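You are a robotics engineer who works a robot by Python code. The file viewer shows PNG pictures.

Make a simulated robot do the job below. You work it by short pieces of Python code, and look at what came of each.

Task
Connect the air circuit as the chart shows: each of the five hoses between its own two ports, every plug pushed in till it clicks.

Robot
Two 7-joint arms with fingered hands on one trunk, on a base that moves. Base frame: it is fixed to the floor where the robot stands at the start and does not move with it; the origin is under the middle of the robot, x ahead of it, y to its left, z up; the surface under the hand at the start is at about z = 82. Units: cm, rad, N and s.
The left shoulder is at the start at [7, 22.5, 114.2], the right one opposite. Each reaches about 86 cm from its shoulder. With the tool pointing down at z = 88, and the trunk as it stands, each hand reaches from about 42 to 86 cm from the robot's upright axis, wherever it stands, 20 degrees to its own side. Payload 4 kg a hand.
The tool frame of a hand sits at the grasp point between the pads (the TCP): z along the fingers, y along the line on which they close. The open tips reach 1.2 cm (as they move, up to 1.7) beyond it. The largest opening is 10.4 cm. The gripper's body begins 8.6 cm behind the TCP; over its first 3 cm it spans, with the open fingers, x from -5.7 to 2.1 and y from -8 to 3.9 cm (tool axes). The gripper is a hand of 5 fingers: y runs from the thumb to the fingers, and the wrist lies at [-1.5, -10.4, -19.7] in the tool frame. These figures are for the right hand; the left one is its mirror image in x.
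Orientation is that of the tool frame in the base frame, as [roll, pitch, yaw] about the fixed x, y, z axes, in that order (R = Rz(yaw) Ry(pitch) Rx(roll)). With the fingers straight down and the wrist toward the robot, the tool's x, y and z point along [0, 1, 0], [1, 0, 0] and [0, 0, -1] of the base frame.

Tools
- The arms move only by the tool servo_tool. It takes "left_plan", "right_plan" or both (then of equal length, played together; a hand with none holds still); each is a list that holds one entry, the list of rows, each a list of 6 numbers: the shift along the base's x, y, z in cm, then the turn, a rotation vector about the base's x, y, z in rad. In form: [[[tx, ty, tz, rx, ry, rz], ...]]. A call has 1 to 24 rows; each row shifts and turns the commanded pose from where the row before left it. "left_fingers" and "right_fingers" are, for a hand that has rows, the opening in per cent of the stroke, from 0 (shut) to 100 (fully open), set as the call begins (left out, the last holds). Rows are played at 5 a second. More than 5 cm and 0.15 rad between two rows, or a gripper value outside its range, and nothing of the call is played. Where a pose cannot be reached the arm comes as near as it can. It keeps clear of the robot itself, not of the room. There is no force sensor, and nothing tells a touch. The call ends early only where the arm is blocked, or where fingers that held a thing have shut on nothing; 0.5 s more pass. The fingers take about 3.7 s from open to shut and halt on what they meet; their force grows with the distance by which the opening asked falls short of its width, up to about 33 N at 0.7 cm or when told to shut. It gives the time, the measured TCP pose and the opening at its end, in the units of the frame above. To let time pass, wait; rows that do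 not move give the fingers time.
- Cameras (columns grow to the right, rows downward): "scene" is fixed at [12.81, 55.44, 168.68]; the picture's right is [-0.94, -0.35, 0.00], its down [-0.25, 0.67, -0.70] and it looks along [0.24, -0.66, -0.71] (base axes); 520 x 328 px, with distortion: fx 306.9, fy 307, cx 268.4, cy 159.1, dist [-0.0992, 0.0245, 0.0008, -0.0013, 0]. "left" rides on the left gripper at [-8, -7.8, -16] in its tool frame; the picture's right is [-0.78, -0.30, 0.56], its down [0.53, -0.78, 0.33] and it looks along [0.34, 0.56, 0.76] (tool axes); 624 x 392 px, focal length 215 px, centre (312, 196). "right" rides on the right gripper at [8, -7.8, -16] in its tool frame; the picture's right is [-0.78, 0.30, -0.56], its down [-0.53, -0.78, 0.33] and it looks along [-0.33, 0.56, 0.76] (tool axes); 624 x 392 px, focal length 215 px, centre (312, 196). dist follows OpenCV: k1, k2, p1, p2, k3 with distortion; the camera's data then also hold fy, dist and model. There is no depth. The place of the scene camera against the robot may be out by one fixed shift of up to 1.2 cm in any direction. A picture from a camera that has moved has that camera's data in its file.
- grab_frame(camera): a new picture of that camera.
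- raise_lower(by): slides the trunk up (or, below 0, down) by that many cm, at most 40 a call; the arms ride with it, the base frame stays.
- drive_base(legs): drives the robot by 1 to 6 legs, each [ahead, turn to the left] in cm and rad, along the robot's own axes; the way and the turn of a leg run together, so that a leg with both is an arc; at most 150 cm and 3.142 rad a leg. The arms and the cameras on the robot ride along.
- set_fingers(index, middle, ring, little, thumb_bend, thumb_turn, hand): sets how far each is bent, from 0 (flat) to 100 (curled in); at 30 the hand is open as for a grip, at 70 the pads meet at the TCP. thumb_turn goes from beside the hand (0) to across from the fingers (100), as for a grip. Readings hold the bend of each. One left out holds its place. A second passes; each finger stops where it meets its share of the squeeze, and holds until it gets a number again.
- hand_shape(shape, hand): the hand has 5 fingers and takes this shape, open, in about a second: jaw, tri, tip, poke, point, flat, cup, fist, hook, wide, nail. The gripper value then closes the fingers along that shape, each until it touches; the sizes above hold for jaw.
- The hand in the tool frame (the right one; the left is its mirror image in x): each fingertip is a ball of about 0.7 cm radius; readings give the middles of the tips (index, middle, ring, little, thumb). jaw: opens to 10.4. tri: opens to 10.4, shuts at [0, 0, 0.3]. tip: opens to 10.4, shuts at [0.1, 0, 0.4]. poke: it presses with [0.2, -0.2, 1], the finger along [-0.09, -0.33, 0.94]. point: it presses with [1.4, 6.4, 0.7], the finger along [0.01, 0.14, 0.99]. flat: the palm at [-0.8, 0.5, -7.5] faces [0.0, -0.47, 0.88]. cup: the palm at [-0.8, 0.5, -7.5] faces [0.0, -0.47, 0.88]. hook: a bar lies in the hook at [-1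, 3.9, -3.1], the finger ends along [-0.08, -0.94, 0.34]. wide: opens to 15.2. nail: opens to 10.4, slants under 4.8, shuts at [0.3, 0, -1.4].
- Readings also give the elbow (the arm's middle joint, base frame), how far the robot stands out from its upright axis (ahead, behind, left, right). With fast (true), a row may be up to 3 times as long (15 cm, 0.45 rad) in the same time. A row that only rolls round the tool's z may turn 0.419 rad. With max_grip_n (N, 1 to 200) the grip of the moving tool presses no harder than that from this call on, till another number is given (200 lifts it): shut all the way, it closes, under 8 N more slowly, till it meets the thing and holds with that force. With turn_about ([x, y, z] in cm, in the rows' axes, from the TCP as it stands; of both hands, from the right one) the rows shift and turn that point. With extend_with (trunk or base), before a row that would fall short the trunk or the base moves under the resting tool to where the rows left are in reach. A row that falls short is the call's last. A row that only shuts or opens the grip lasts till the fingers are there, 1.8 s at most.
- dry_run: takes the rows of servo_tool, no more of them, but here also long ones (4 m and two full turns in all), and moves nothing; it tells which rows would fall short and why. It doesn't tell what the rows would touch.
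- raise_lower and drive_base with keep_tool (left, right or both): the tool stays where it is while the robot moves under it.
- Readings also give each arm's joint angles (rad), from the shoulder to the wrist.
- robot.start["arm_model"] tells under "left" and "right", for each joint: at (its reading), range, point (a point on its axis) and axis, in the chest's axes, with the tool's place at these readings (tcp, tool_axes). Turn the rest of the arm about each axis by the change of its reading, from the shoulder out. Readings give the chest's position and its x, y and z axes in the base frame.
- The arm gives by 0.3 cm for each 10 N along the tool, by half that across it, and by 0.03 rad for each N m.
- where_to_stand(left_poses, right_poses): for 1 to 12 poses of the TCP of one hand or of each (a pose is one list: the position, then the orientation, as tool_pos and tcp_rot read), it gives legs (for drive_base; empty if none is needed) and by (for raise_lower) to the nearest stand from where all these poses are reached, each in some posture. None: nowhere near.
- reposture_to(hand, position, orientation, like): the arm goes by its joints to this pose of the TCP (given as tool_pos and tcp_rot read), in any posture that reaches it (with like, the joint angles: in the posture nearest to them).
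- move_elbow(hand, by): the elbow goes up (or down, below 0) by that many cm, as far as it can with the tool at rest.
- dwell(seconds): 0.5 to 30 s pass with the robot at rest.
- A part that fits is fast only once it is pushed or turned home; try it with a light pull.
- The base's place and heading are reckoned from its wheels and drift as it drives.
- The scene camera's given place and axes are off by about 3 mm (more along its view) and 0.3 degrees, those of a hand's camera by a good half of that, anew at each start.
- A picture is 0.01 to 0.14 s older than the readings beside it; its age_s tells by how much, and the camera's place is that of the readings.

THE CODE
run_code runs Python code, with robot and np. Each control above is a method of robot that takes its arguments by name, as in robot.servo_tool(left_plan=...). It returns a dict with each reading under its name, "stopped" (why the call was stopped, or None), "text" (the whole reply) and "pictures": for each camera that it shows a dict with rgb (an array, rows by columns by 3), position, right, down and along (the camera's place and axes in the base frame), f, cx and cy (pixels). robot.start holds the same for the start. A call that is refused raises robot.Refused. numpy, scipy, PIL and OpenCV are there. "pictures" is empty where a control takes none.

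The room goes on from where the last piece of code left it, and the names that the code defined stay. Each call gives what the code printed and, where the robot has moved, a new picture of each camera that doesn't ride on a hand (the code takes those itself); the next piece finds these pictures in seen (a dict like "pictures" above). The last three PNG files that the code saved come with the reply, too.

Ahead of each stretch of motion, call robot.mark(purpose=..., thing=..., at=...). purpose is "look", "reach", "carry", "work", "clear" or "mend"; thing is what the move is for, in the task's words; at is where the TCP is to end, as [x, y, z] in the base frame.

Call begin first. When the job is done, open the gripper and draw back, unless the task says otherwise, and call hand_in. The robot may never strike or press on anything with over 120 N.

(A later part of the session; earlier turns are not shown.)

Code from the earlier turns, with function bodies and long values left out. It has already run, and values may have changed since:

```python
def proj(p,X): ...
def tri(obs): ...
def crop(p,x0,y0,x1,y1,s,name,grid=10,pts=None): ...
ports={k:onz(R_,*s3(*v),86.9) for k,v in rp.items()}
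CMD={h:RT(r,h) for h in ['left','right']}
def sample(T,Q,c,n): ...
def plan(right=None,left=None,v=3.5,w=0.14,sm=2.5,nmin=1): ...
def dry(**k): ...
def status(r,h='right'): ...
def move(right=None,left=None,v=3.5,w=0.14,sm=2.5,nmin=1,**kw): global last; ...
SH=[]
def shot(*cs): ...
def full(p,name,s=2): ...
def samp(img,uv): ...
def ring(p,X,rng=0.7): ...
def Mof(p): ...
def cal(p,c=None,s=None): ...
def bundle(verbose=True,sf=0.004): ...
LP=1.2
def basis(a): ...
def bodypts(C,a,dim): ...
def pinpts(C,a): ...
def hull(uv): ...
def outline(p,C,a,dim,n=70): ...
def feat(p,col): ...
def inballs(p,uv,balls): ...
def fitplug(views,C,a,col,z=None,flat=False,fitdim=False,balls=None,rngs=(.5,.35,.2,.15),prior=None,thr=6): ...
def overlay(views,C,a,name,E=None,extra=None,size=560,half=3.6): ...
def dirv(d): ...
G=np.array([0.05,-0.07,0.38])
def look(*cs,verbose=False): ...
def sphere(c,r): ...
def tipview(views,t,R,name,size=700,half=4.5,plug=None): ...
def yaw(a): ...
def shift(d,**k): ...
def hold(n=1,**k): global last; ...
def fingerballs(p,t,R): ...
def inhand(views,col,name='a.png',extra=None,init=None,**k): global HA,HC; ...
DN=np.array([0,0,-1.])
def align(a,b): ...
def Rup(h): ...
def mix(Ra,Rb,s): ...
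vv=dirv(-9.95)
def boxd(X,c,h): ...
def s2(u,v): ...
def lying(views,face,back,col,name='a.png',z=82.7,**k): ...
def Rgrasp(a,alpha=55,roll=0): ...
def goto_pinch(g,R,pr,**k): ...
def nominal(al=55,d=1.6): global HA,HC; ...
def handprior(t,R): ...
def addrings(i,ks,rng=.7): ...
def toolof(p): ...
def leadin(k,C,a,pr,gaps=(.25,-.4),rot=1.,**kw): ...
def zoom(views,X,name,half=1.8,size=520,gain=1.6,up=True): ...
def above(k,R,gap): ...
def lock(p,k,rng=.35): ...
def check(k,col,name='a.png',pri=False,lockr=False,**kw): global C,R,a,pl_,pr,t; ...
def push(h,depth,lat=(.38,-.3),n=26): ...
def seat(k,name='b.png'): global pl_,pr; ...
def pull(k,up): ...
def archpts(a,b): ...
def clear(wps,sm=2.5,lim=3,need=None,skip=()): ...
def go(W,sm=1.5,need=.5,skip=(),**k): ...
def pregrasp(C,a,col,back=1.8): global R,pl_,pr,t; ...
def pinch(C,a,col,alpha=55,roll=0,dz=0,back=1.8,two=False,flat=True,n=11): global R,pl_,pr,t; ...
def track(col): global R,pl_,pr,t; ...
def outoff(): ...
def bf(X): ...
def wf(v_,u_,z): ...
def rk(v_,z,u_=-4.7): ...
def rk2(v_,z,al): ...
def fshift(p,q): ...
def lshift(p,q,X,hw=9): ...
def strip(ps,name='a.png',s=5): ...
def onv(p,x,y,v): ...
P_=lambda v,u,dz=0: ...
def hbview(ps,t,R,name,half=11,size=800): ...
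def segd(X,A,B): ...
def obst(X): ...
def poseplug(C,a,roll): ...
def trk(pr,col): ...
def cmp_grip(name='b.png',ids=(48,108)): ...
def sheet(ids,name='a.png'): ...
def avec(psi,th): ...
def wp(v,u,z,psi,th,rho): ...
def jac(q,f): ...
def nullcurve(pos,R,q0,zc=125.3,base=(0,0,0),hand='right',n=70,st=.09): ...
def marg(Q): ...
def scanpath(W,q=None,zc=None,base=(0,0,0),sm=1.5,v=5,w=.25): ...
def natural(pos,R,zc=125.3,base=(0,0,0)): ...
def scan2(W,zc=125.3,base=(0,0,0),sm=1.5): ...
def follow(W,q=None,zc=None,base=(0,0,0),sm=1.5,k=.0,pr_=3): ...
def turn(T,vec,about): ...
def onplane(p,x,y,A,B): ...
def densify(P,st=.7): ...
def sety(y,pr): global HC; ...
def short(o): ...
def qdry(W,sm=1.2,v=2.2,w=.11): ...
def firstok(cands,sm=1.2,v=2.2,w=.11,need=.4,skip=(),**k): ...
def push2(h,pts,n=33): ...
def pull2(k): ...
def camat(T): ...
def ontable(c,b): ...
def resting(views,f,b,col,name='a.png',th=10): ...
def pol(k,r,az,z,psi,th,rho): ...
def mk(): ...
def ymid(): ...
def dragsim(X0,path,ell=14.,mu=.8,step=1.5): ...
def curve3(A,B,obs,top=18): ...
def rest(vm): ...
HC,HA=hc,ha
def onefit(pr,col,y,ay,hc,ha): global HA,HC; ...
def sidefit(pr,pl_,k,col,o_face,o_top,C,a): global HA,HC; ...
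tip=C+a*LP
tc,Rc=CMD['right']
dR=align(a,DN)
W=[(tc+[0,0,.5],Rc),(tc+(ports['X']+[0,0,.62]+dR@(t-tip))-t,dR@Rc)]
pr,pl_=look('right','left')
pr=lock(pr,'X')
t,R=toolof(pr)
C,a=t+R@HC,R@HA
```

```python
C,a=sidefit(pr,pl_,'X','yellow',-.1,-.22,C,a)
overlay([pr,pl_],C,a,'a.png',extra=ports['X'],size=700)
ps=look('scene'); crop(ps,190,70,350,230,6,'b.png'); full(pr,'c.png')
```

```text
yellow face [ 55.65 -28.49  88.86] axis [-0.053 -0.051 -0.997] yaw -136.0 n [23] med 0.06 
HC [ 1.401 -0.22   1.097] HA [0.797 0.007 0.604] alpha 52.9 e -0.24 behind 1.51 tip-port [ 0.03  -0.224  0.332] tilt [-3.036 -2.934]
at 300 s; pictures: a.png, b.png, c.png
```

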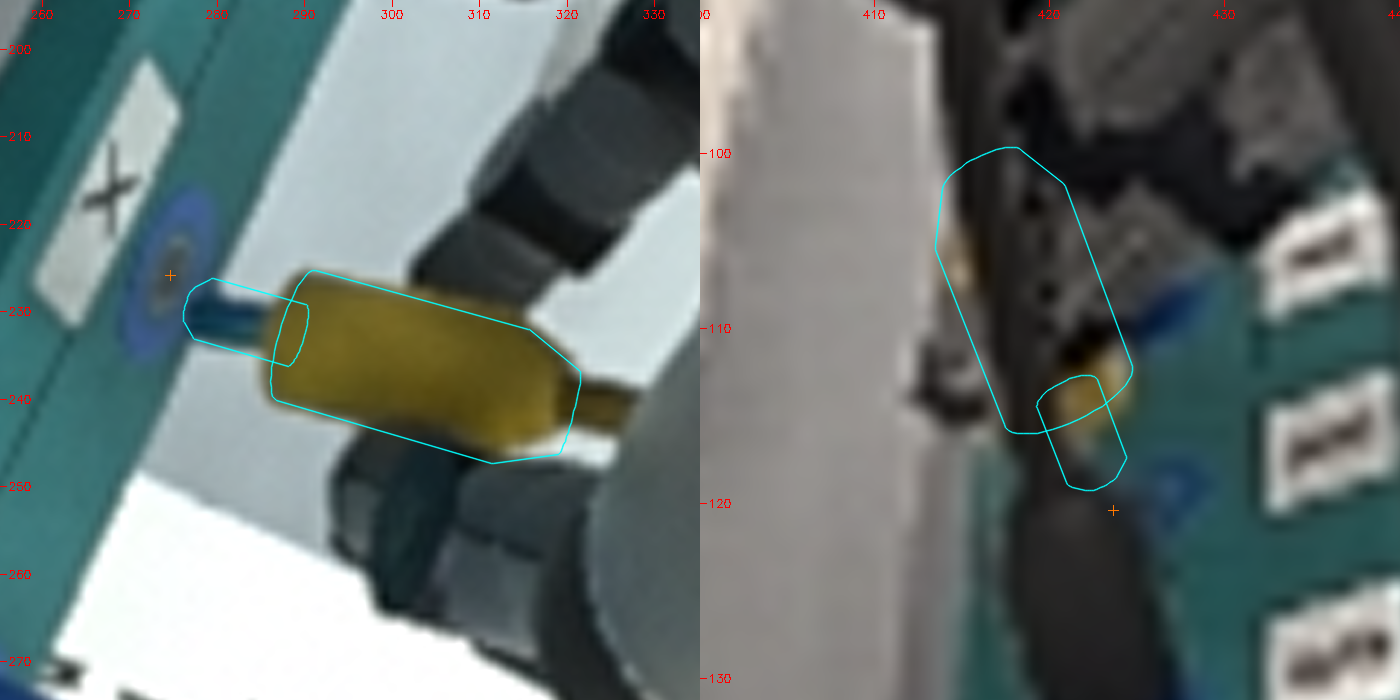

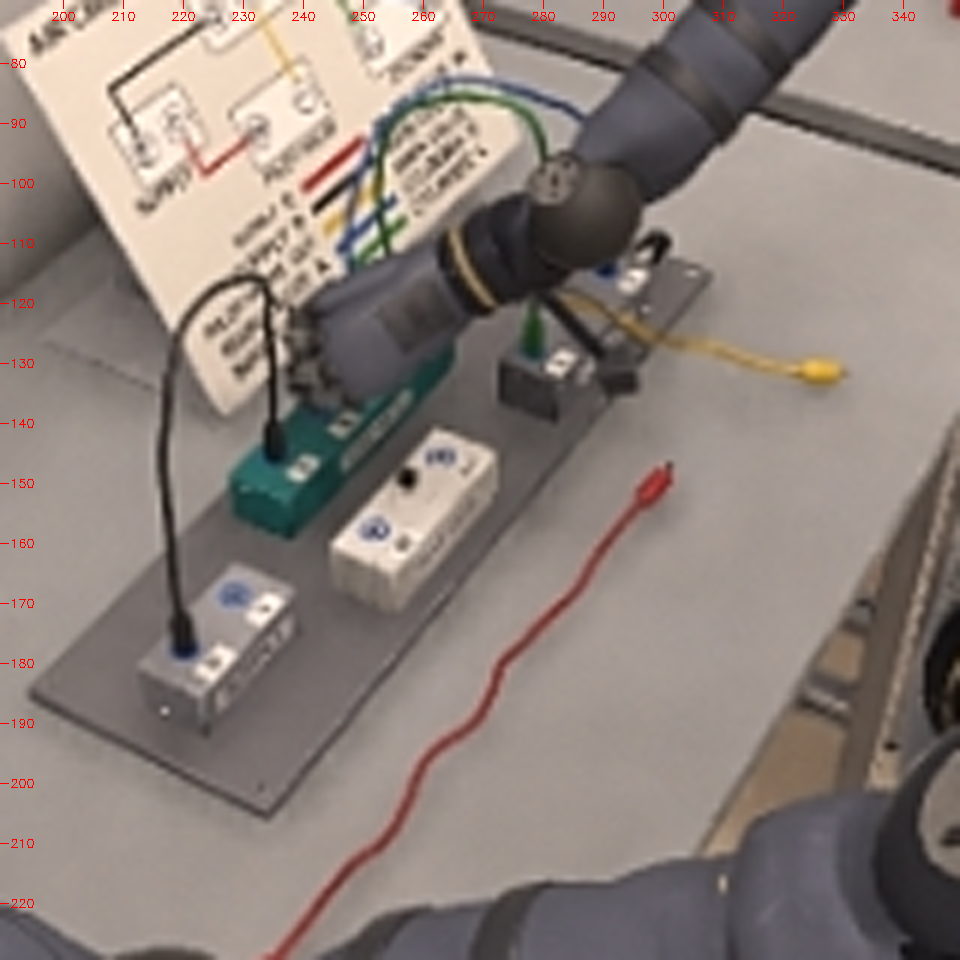

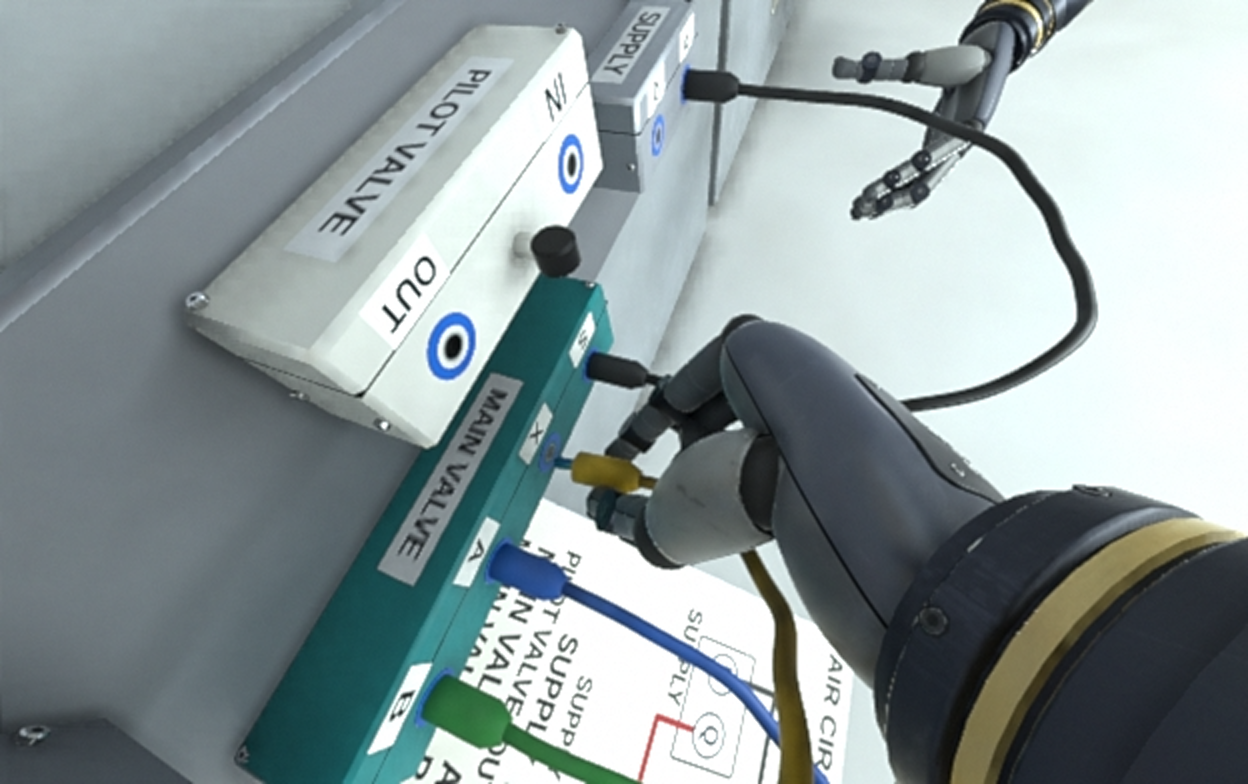

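```python
a=np.array([-.045,-.095,-1]); a/=np.linalg.norm(a); C=ports['X']+[.03,-.29,.33]-LP*a
t,R=toolof(pr); HC=R.T@(C-t); HA=R.T@a
leadin('X',C,a,pr,gaps=(.2,-.55),rot=.7)
pr,pl_=look('right','left'); pr=lock(pr,'X')
t,R=toolof(pr); C,a=t+R@HC,R@HA; print('pred tip',C+LP*a-ports['X'],t-CMD['right'][0])
overlay([pr,pl_],C,a,'a.png',extra=ports['X'],size=700); zoom([pr,pl_],ports['X']+[0,0,1.8],'b.png',3,700,gain=1.8)
```

```text
time_s: 303.0
left_tool_pos: [67.39, 7.17, 98.1]
left_tcp_rot: [2.693, 0.13, 0.272]
left_gripper_width: 10.36
left_shape: jaw
left_bend: [30.0, 30.0, 30.0, 30.0, 30.0, 97.0]
left_fingertips: [[-0.61, 5.8, 0.32], [1.1, 5.87, 0.4], [2.78, 6.07, -0.03], [4.32, 5.72, -1.86], [-0.01, -5.88, 0.14]]
left_joint angles: [0.988, 0.22, -0.436, 0.799, 1.524, -1.328, -1.141]
left_elbow: [34.84, 28.89, 108.91]
right_tool_pos: [55.77, -28.33, 90.6]
right_tcp_rot: [-3.065, 0.894, 2.88]
right_gripper_width: 0.01
right_shape: tip
right_bend: [67.0, 93.0, 95.0, 96.0, 70.0, 100.0]
right_fingertips: [[0.09, 0.81, 0.38], [-0.91, -0.27, -4.81], [-2.5, -0.68, -5.56], [-3.63, -0.83, -6.2], [-0.15, -0.45, 0.36]]
right_joint angles: [1.518, 1.131, -2.21, 1.944, 2.815, 0.414, -2.44]
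right_elbow: [22.32, -51.58, 123.21]
right joints allow a turn about the tool's z of: [4.712, -0.175]
trunk travel left (down, up): [-74.7, 19.3]
robot x, y, heading: [-0.34, 0.16, -0.002]
stands out: [74.1, 27.0, 35.6, 59.4]
chest position: [0.0, 0.01, 125.18]
chest axes: [[1.0, 0.0, 0.0002], [0.0, 1.0, 0.0001], [-0.0002, -0.0001, 1.0]]
stopped in row 1 (right hand): the held thing left the tool; the commanded pose is now the measured one
Traceback (most recent call last):
  File "code179", line 3, in <module>
    leadin('X',C,a,pr,gaps=(.2,-.55),rot=.7)
    ~~~~~~^^^^^^^^^^^^^^^^^^^^^^^^^^^^^^^^^^
  File "code24", line 7, in leadin
    return move(right=W,v=.35,sm=0,**kw)
  File "code7", line 53, in move
    print(last['text']); raise RuntimeError('stopped: '+str(last['stopped']))
                         ^^^^^^^^^^^^^^^^^^^^^^^^^^^^^^^^^^^^^^^^^^^^^^^^^^^^
RuntimeError: stopped: stopped in row 1 (right hand): the held thing left the tool; the commanded pose is now the measured one
at 303 s; pictures: scene
```

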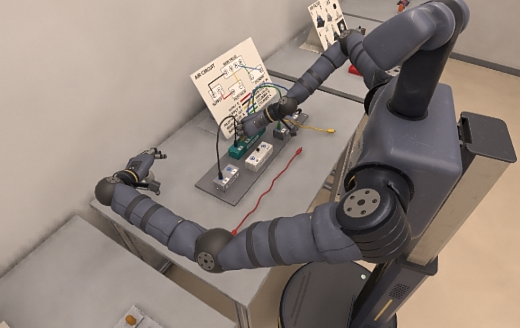

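```python
pr,pl_,ps=look('right','left','scene'); full(pr,'a.png'); crop(pl_,370,40,520,170,7,'b.png'); crop(ps,190,70,350,230,6,'c.png')
```

```text
right 259 rings ['Q', 'X', 'IN', 'OUT'] raw [-0.72  0.05] rms 0.23
left 260 rings ['Q', 'IN'] raw [-0.53 -0.59] rms 0.08
at 304 s; pictures: a.png, b.png, c.png
```

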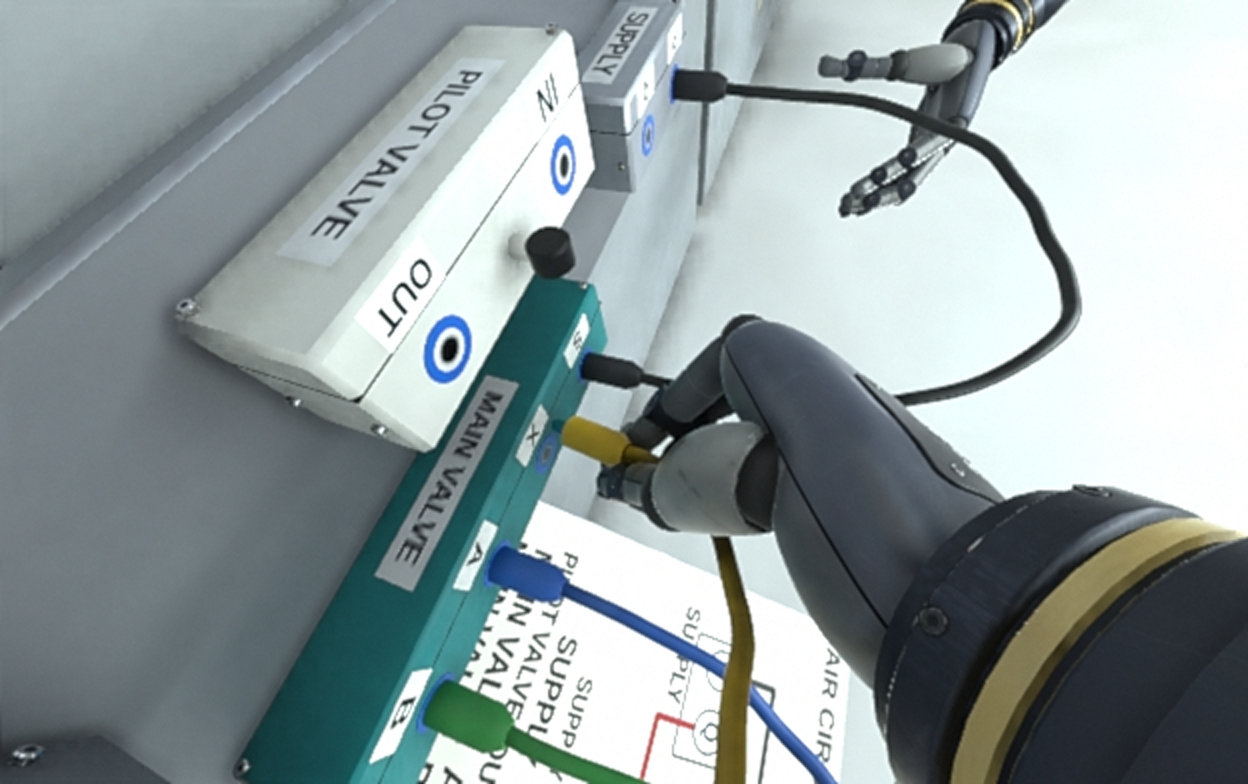

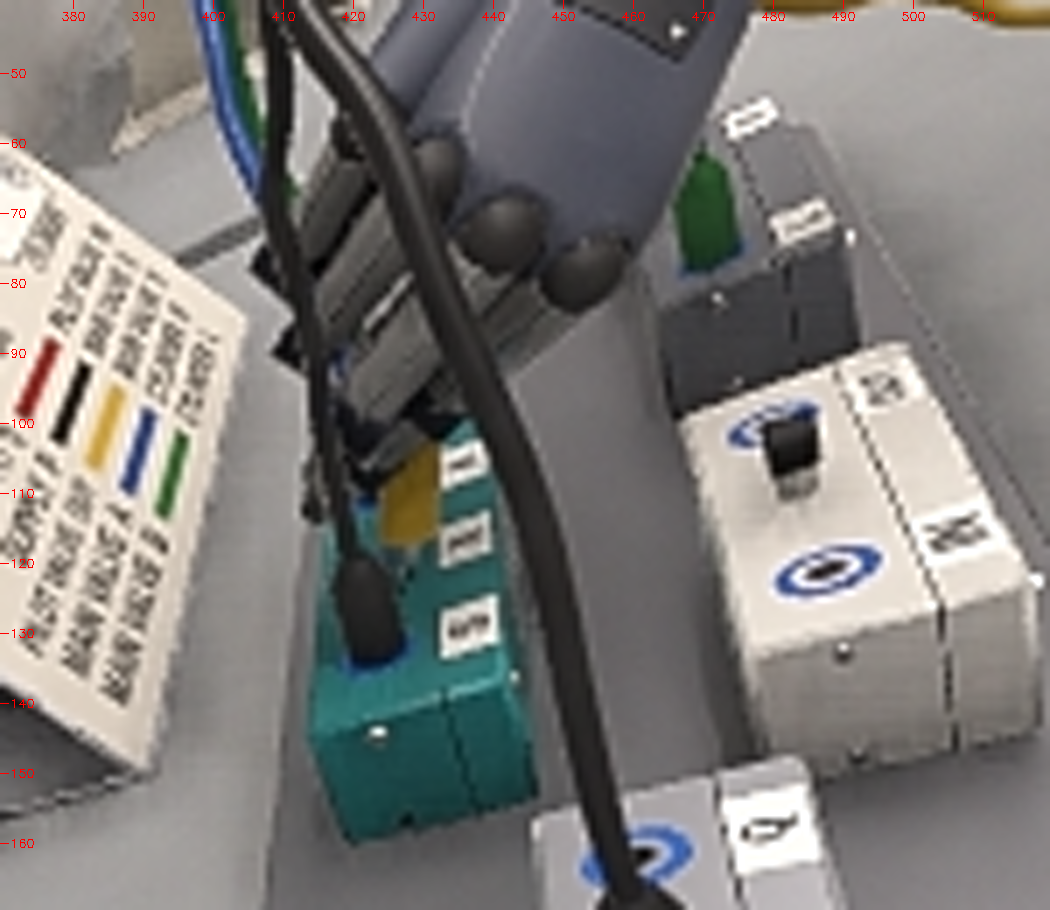

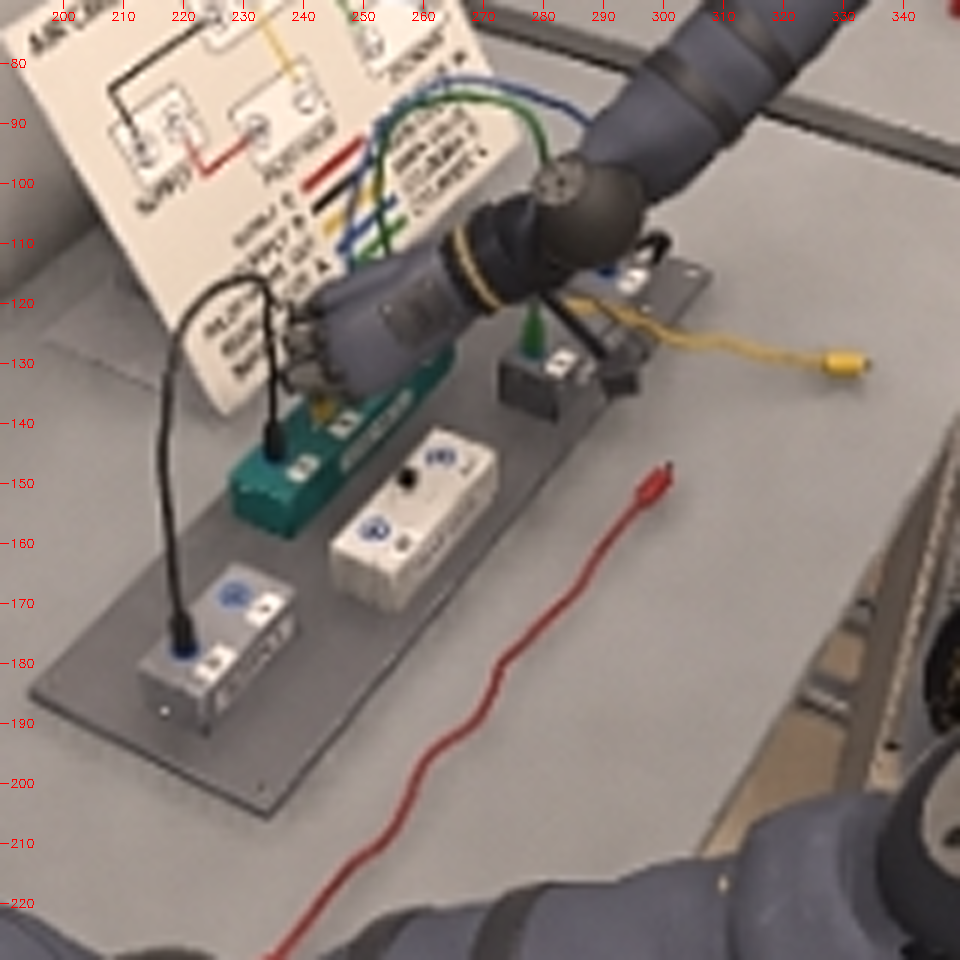

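```python
F_,e_=tri([(pr,*s2(570,430)),(pl_,427.7,115.5)]); B_,e2=tri([(pr,*s2(627,452)),(pl_,429.5,102.5)]); print(F_,e_,B_,e2)
C,a,E=fitplug([pr,pl_],F_,F_-B_,'yellow'); t,R=toolof(pr)
print('tip-port',bf(C+LP*a)-bf(ports['X']),'mid',bf(C-1.6*a)-bf(ports['X']),'in tool',R.T@(C-1.6*a-t),R.T@a)
tipview([pr,pl_],t,R,'a.png',plug=(C,a)); crop(pr,260,170,440,392,5,'b.png'); crop(pl_,420,0,624,90,6,'c.png')
```

```text
[ 54.65  -27.172  88.467] [array([0.6, 0.6]), array([0.3, 0.3])] [ 53.86  -27.358  91.098] [array([-2.4, -2.1]), array([-0.8, -1.1])]
yellow face [ 54.67 -27.14  88.51] axis [ 0.283  0.135 -0.95 ] yaw 25.4 n [50, 39] med 0.11 
tip-port [-0.77  1.24  0.04] mid [-1.49  0.73  2.7 ] in tool [ 1.663  0.334 -0.877] [0.589 0.261 0.765]
at 304 s; pictures: a.png, b.png, c.png
```

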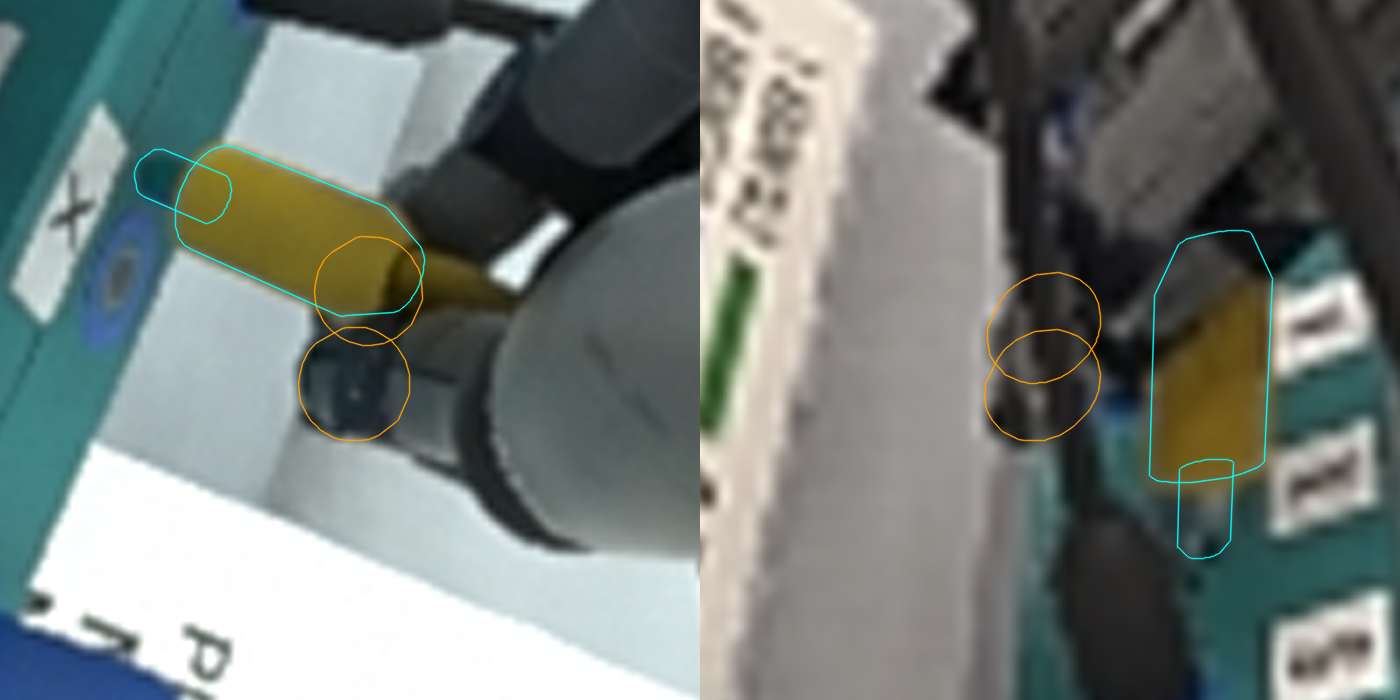

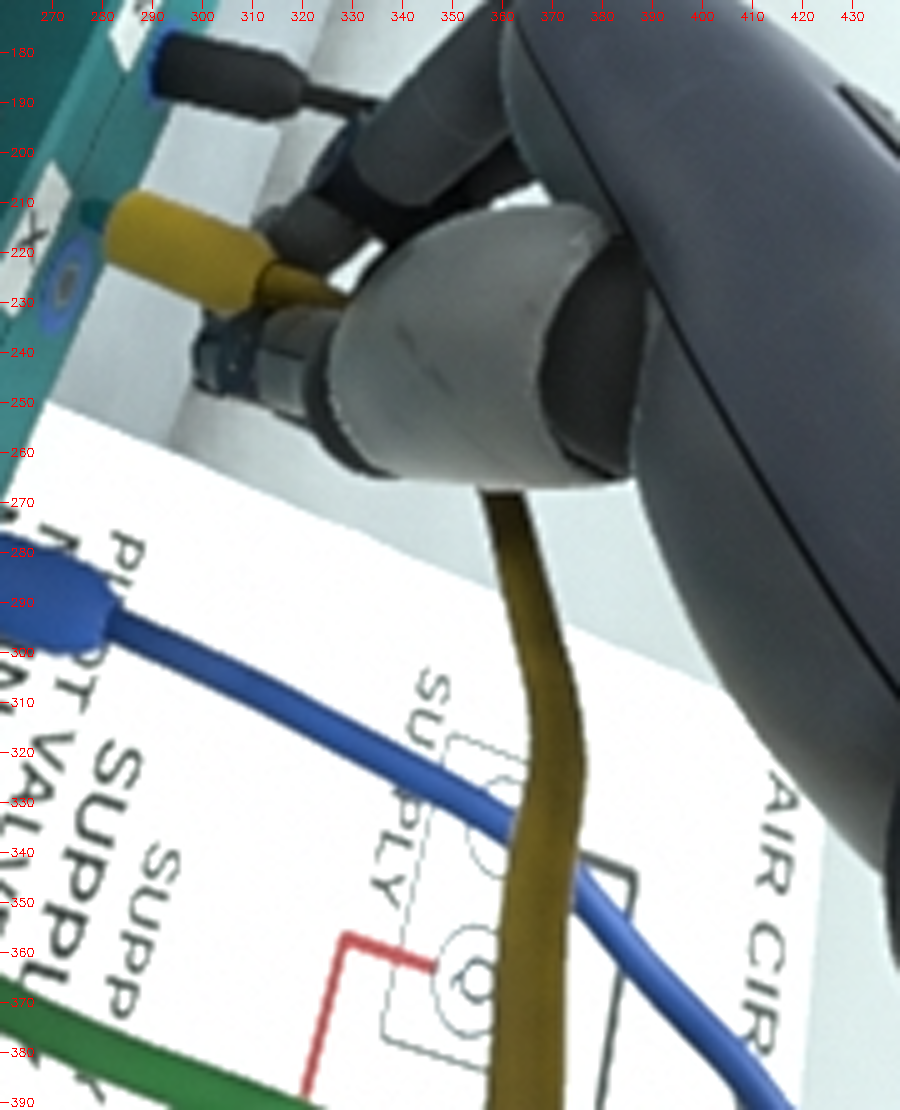

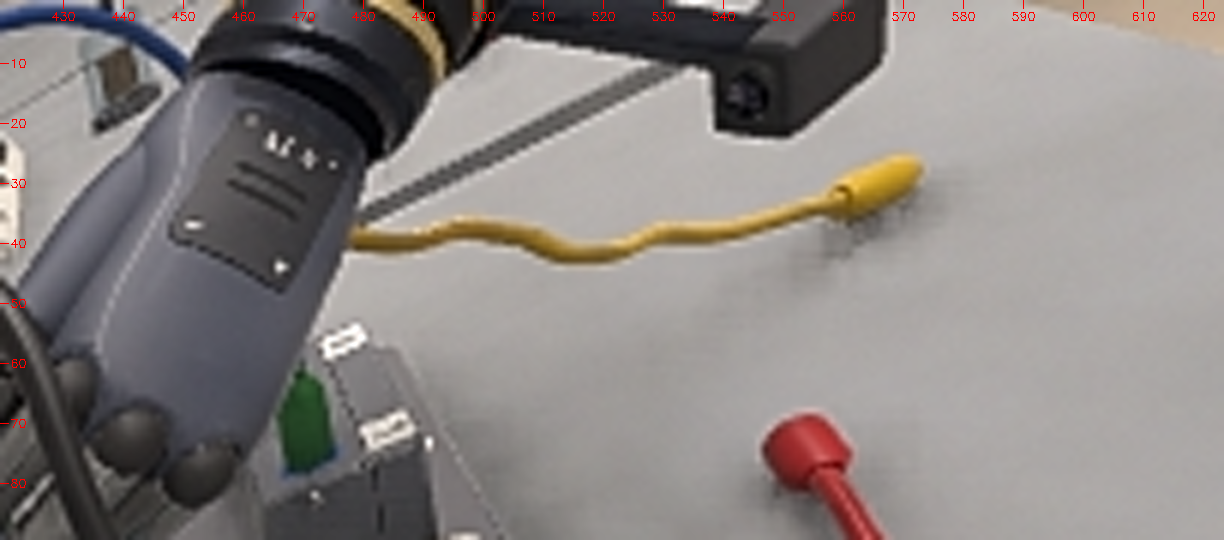

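```python
tc,Rc=CMD['right']; g=C-1.6*a; d=g-(t+R@G); print(d)
robot.mark(purpose='mend',thing='yellow hose plug (slipped in the pinch)',at=(tc+d).round(1).tolist())
shift(.55*d,v=.35,sm=0,right_fingers=22,max_grip_n=7)
def refit(col='yellow',k='X'):
    global pr,pl_,t,R,C,a
    pr,pl_=look('right','left'); t,R=toolof(pr)
    C,a,E=fitplug([pr,pl_],C,a,col,rngs=(.7,.5,.35,.2,.15))
    print('tip-port',bf(C+LP*a)-bf(ports[k]),'mid',bf(C-1.6*a)-bf(ports[k]),'in tool',R.T@(C-1.6*a-t),R.T@a)
    tipview([pr,pl_],t,R,'a.png',plug=(C,a))
refit(); crop(pr,260,170,440,392,5,'b.png')
```

```text
[-1.769  0.989 -0.488]
t=305.2 stop=None right pos [ 54.79 -27.81  90.18] err [-0.01 -0.02 -0.15] roterr [0.001 0.001 0.004] w 2.81 q [1.503, 1.136, -2.211, 1.974, 2.798, 0.447, -2.436] elbow [22.24, -51.45, 123.12] chest 125.18 tips [-0.05, 1.77, 0.33] [0.0, -2.22, 0.31]
right 262 rings ['Q', 'X'] raw [0.92 0.57] rms 0.1
left 263 rings ['Q', 'IN'] raw [-0.6  -0.67] rms 0.12
yellow face [ 54.64 -27.83  88.79] axis [0.073 0.997 0.001] yaw 85.8 n [22, 7] med 0.19 
tip-port [-1.11  1.52  1.46] mid [-0.83 -1.27  1.46] in tool [ 1.045 -1.743  1.235] [ 0.115  0.968 -0.221]
at 305 s; pictures: scene, a.png, b.png
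```

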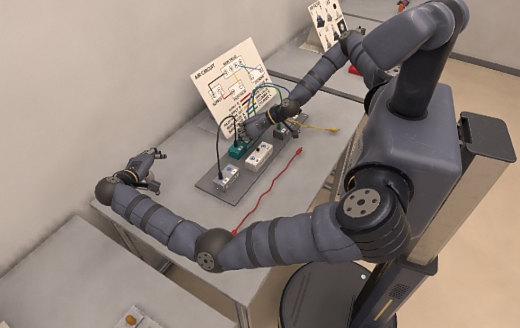

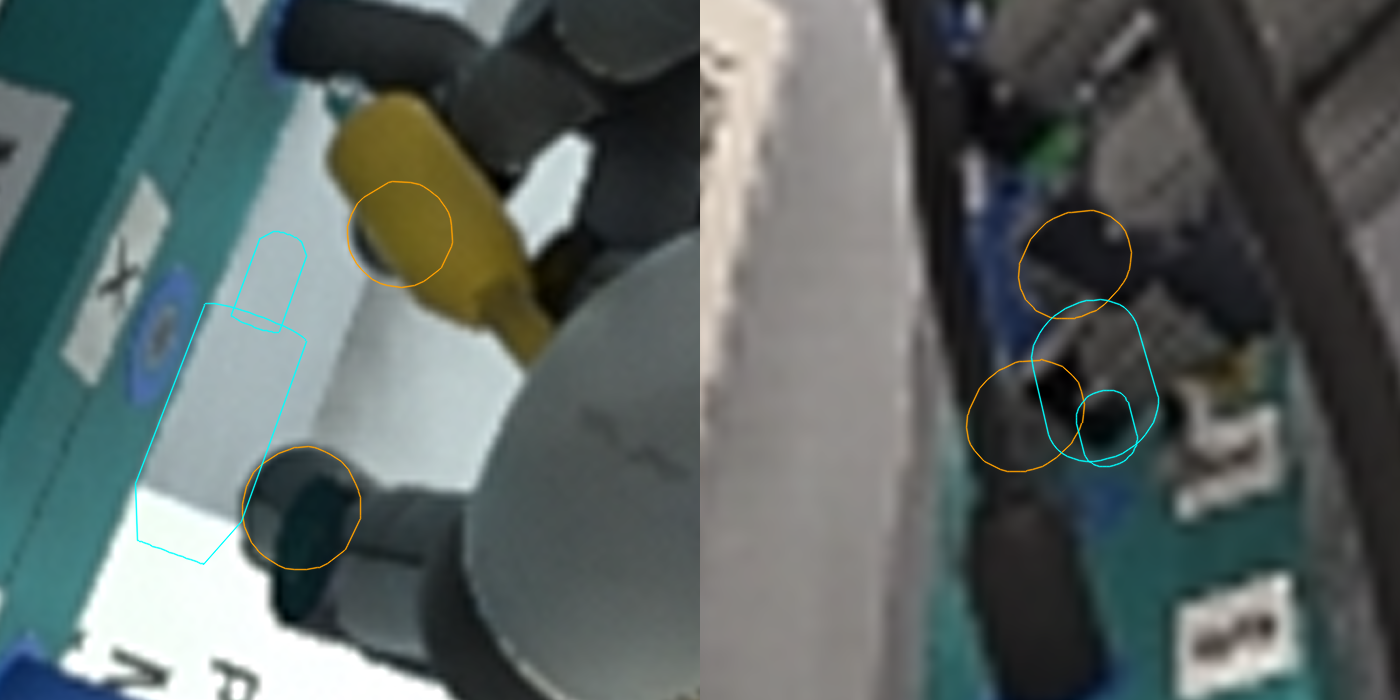

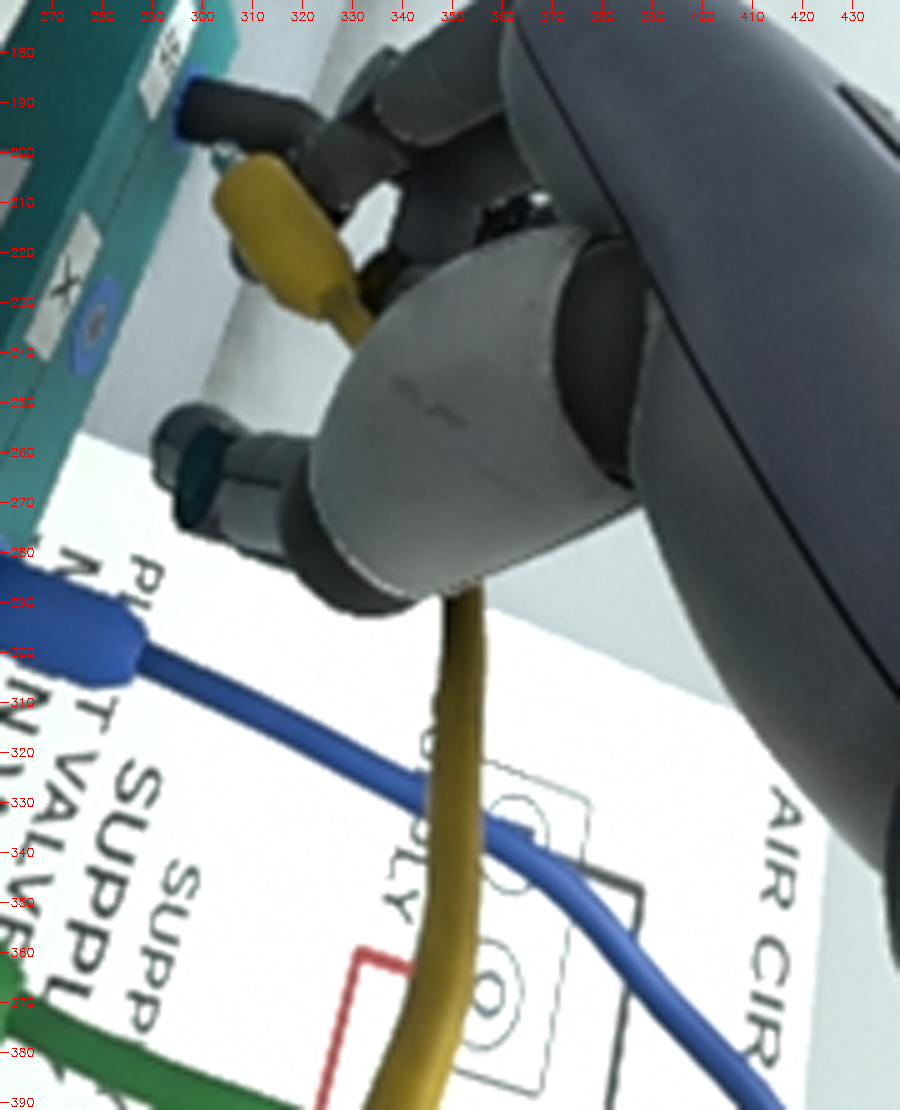

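```python
sheet([249,252,254,256],'a.png')
ps=look('scene'); crop(ps,190,70,370,230,6,'b.png'); crop(pl_,380,0,624,170,6,'c.png')
```

```text
at 305 s; pictures: a.png, b.png, c.png
```

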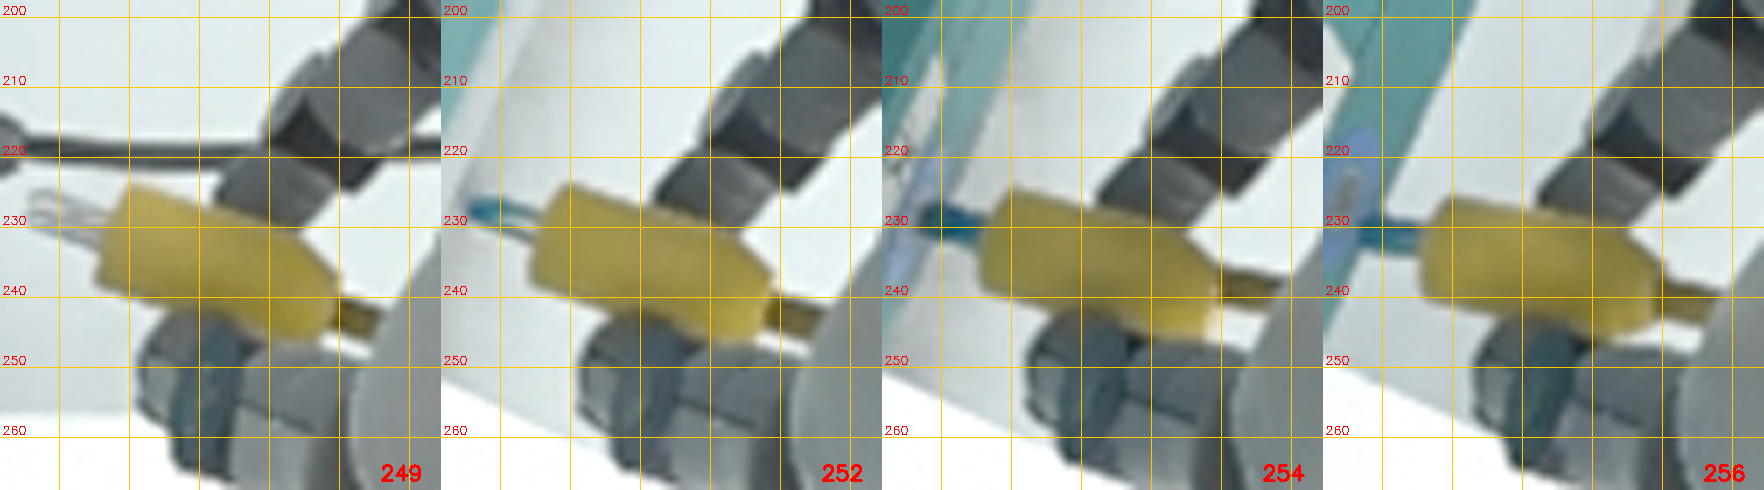

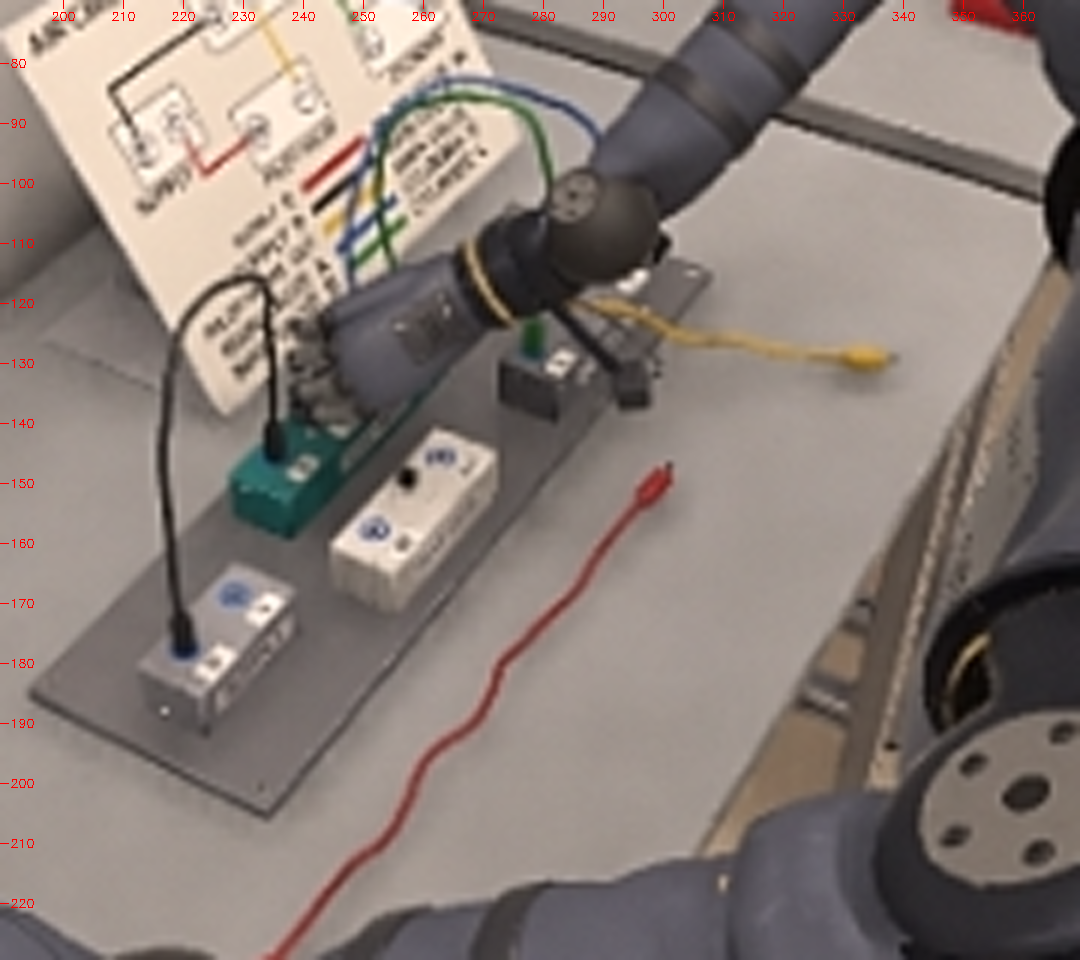

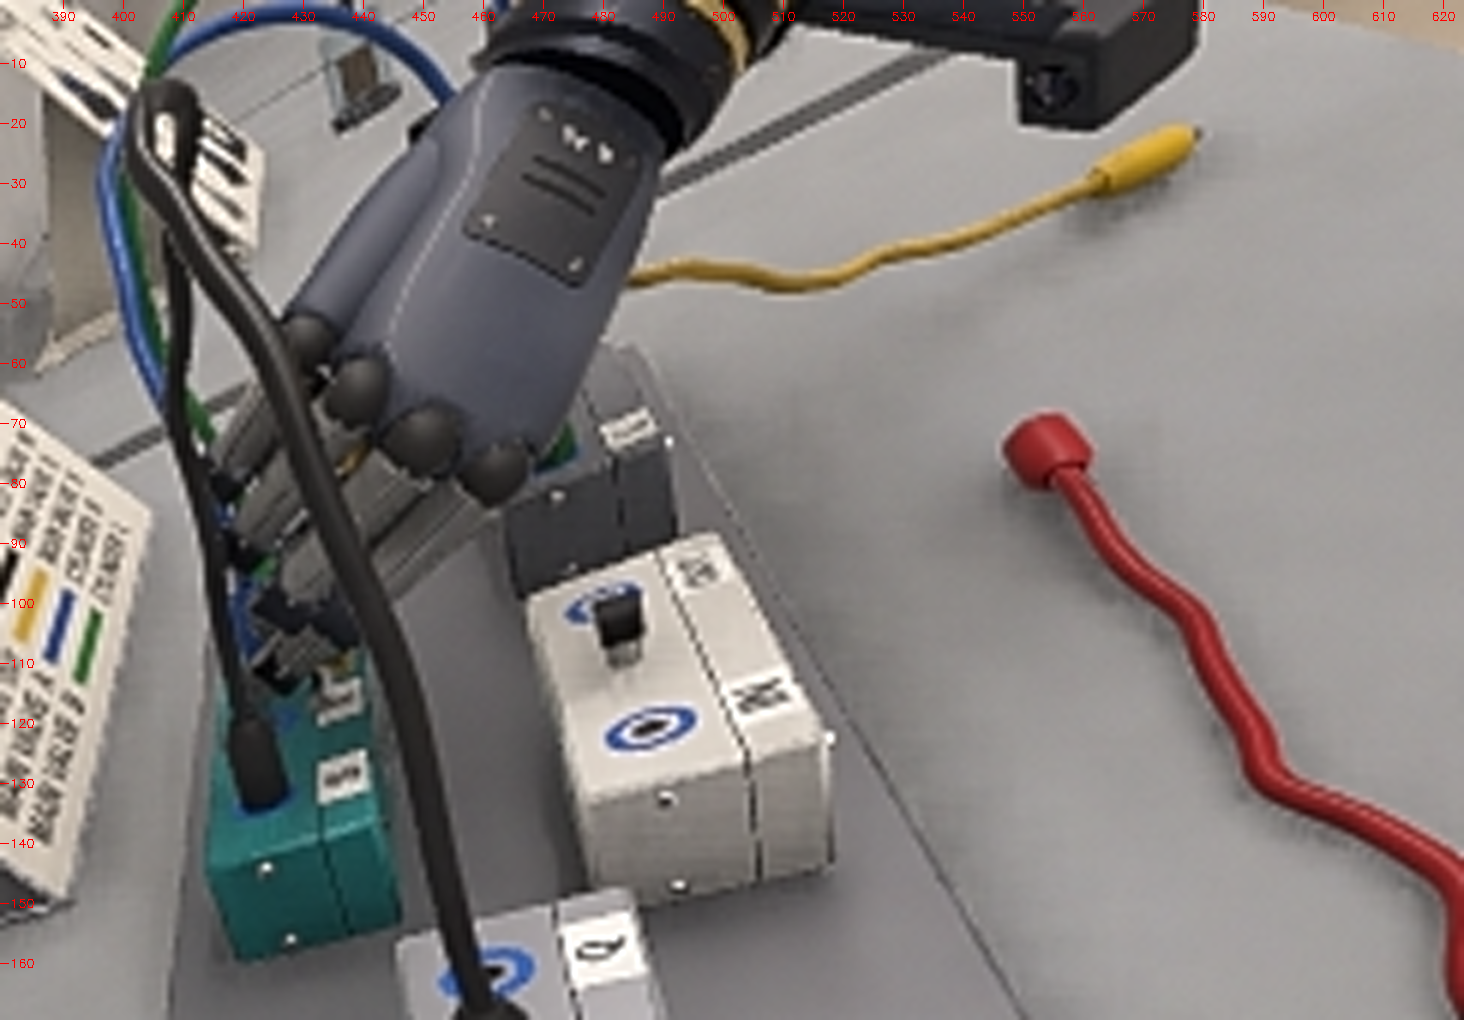

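```python
Ff,e_=tri([(ps,337,129),(pl_,577,23)]); print(Ff,bf(Ff),e_)
nominal(55,1.6)
VB=[(7,13.5,92.6,42,86,117),(0,18,94,50,72,98),(-4.5,26,92.3,58,52,66),(-4.5,34,88.8,60,30,38),(-3,39,86.3,60,10,18)]
W=[wp(*x) for x in VB]; clear(W,sm=1.2); print(qdry(W,1.2)); print(qdry(W[:3],1.2))
```

```text
[ 20.522 -53.429  82.399] [-20.86 -17.75  82.4 ] [array([-0.3, -1. ]), array([2.1, 0.9])]
clearance {'supply': (2.7, 'tips', 0.94), 'main': (2.1, 'tips', 0.0), 'plugS': (1.6, 'index', 0.0), 'plugA': (2.7, 'tips', 0.0), 'board': (2.2, 'tips', 0.98), 'hosePS': (1.4, 'index', 0.0), 'hoseAR': (2.9, 'thumb', 0.0), 'green': (2.1, 'wrist', 0.0)}
every row is in reach
every row is in reach
at 305 s; pictures: scene
```

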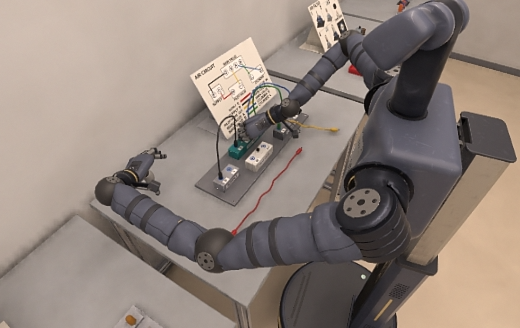

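```python
robot.mark(purpose='mend',thing='yellow hose plug, back to the board corner for a fresh grip',at=W[-1][0].round(1).tolist())
move(right=W[:2],sm=1.,v=1.2,w=.09,right_fingers=0,max_grip_n=8)
pr,pl_,ps=look('right','left','scene'); t,R=toolof(pr); tipview([pr,pl_],t,R,'a.png',half=5.5); crop(ps,190,70,370,230,6,'b.png')
```

```text
t=308.2 stop=None right pos [ 47.03 -21.59  94.42] err [0.06 0.11 0.07] roterr [0.004 0.001 0.002] w 0.01 q [1.133, 1.124, -2.051, 2.297, 2.377, 1.108, -2.129] elbow [21.07, -51.81, 117.67] chest 125.18 tips [0.16, 0.27, 0.41] [-0.09, -0.59, 0.41]
right 265 rings ['IN', 'OUT'] raw [-0.71 -0.75] rms 0.03
left 266 rings ['Q', 'IN'] raw [-0.64 -0.59] rms 0.14
at 309 s; pictures: scene, a.png, b.png
```

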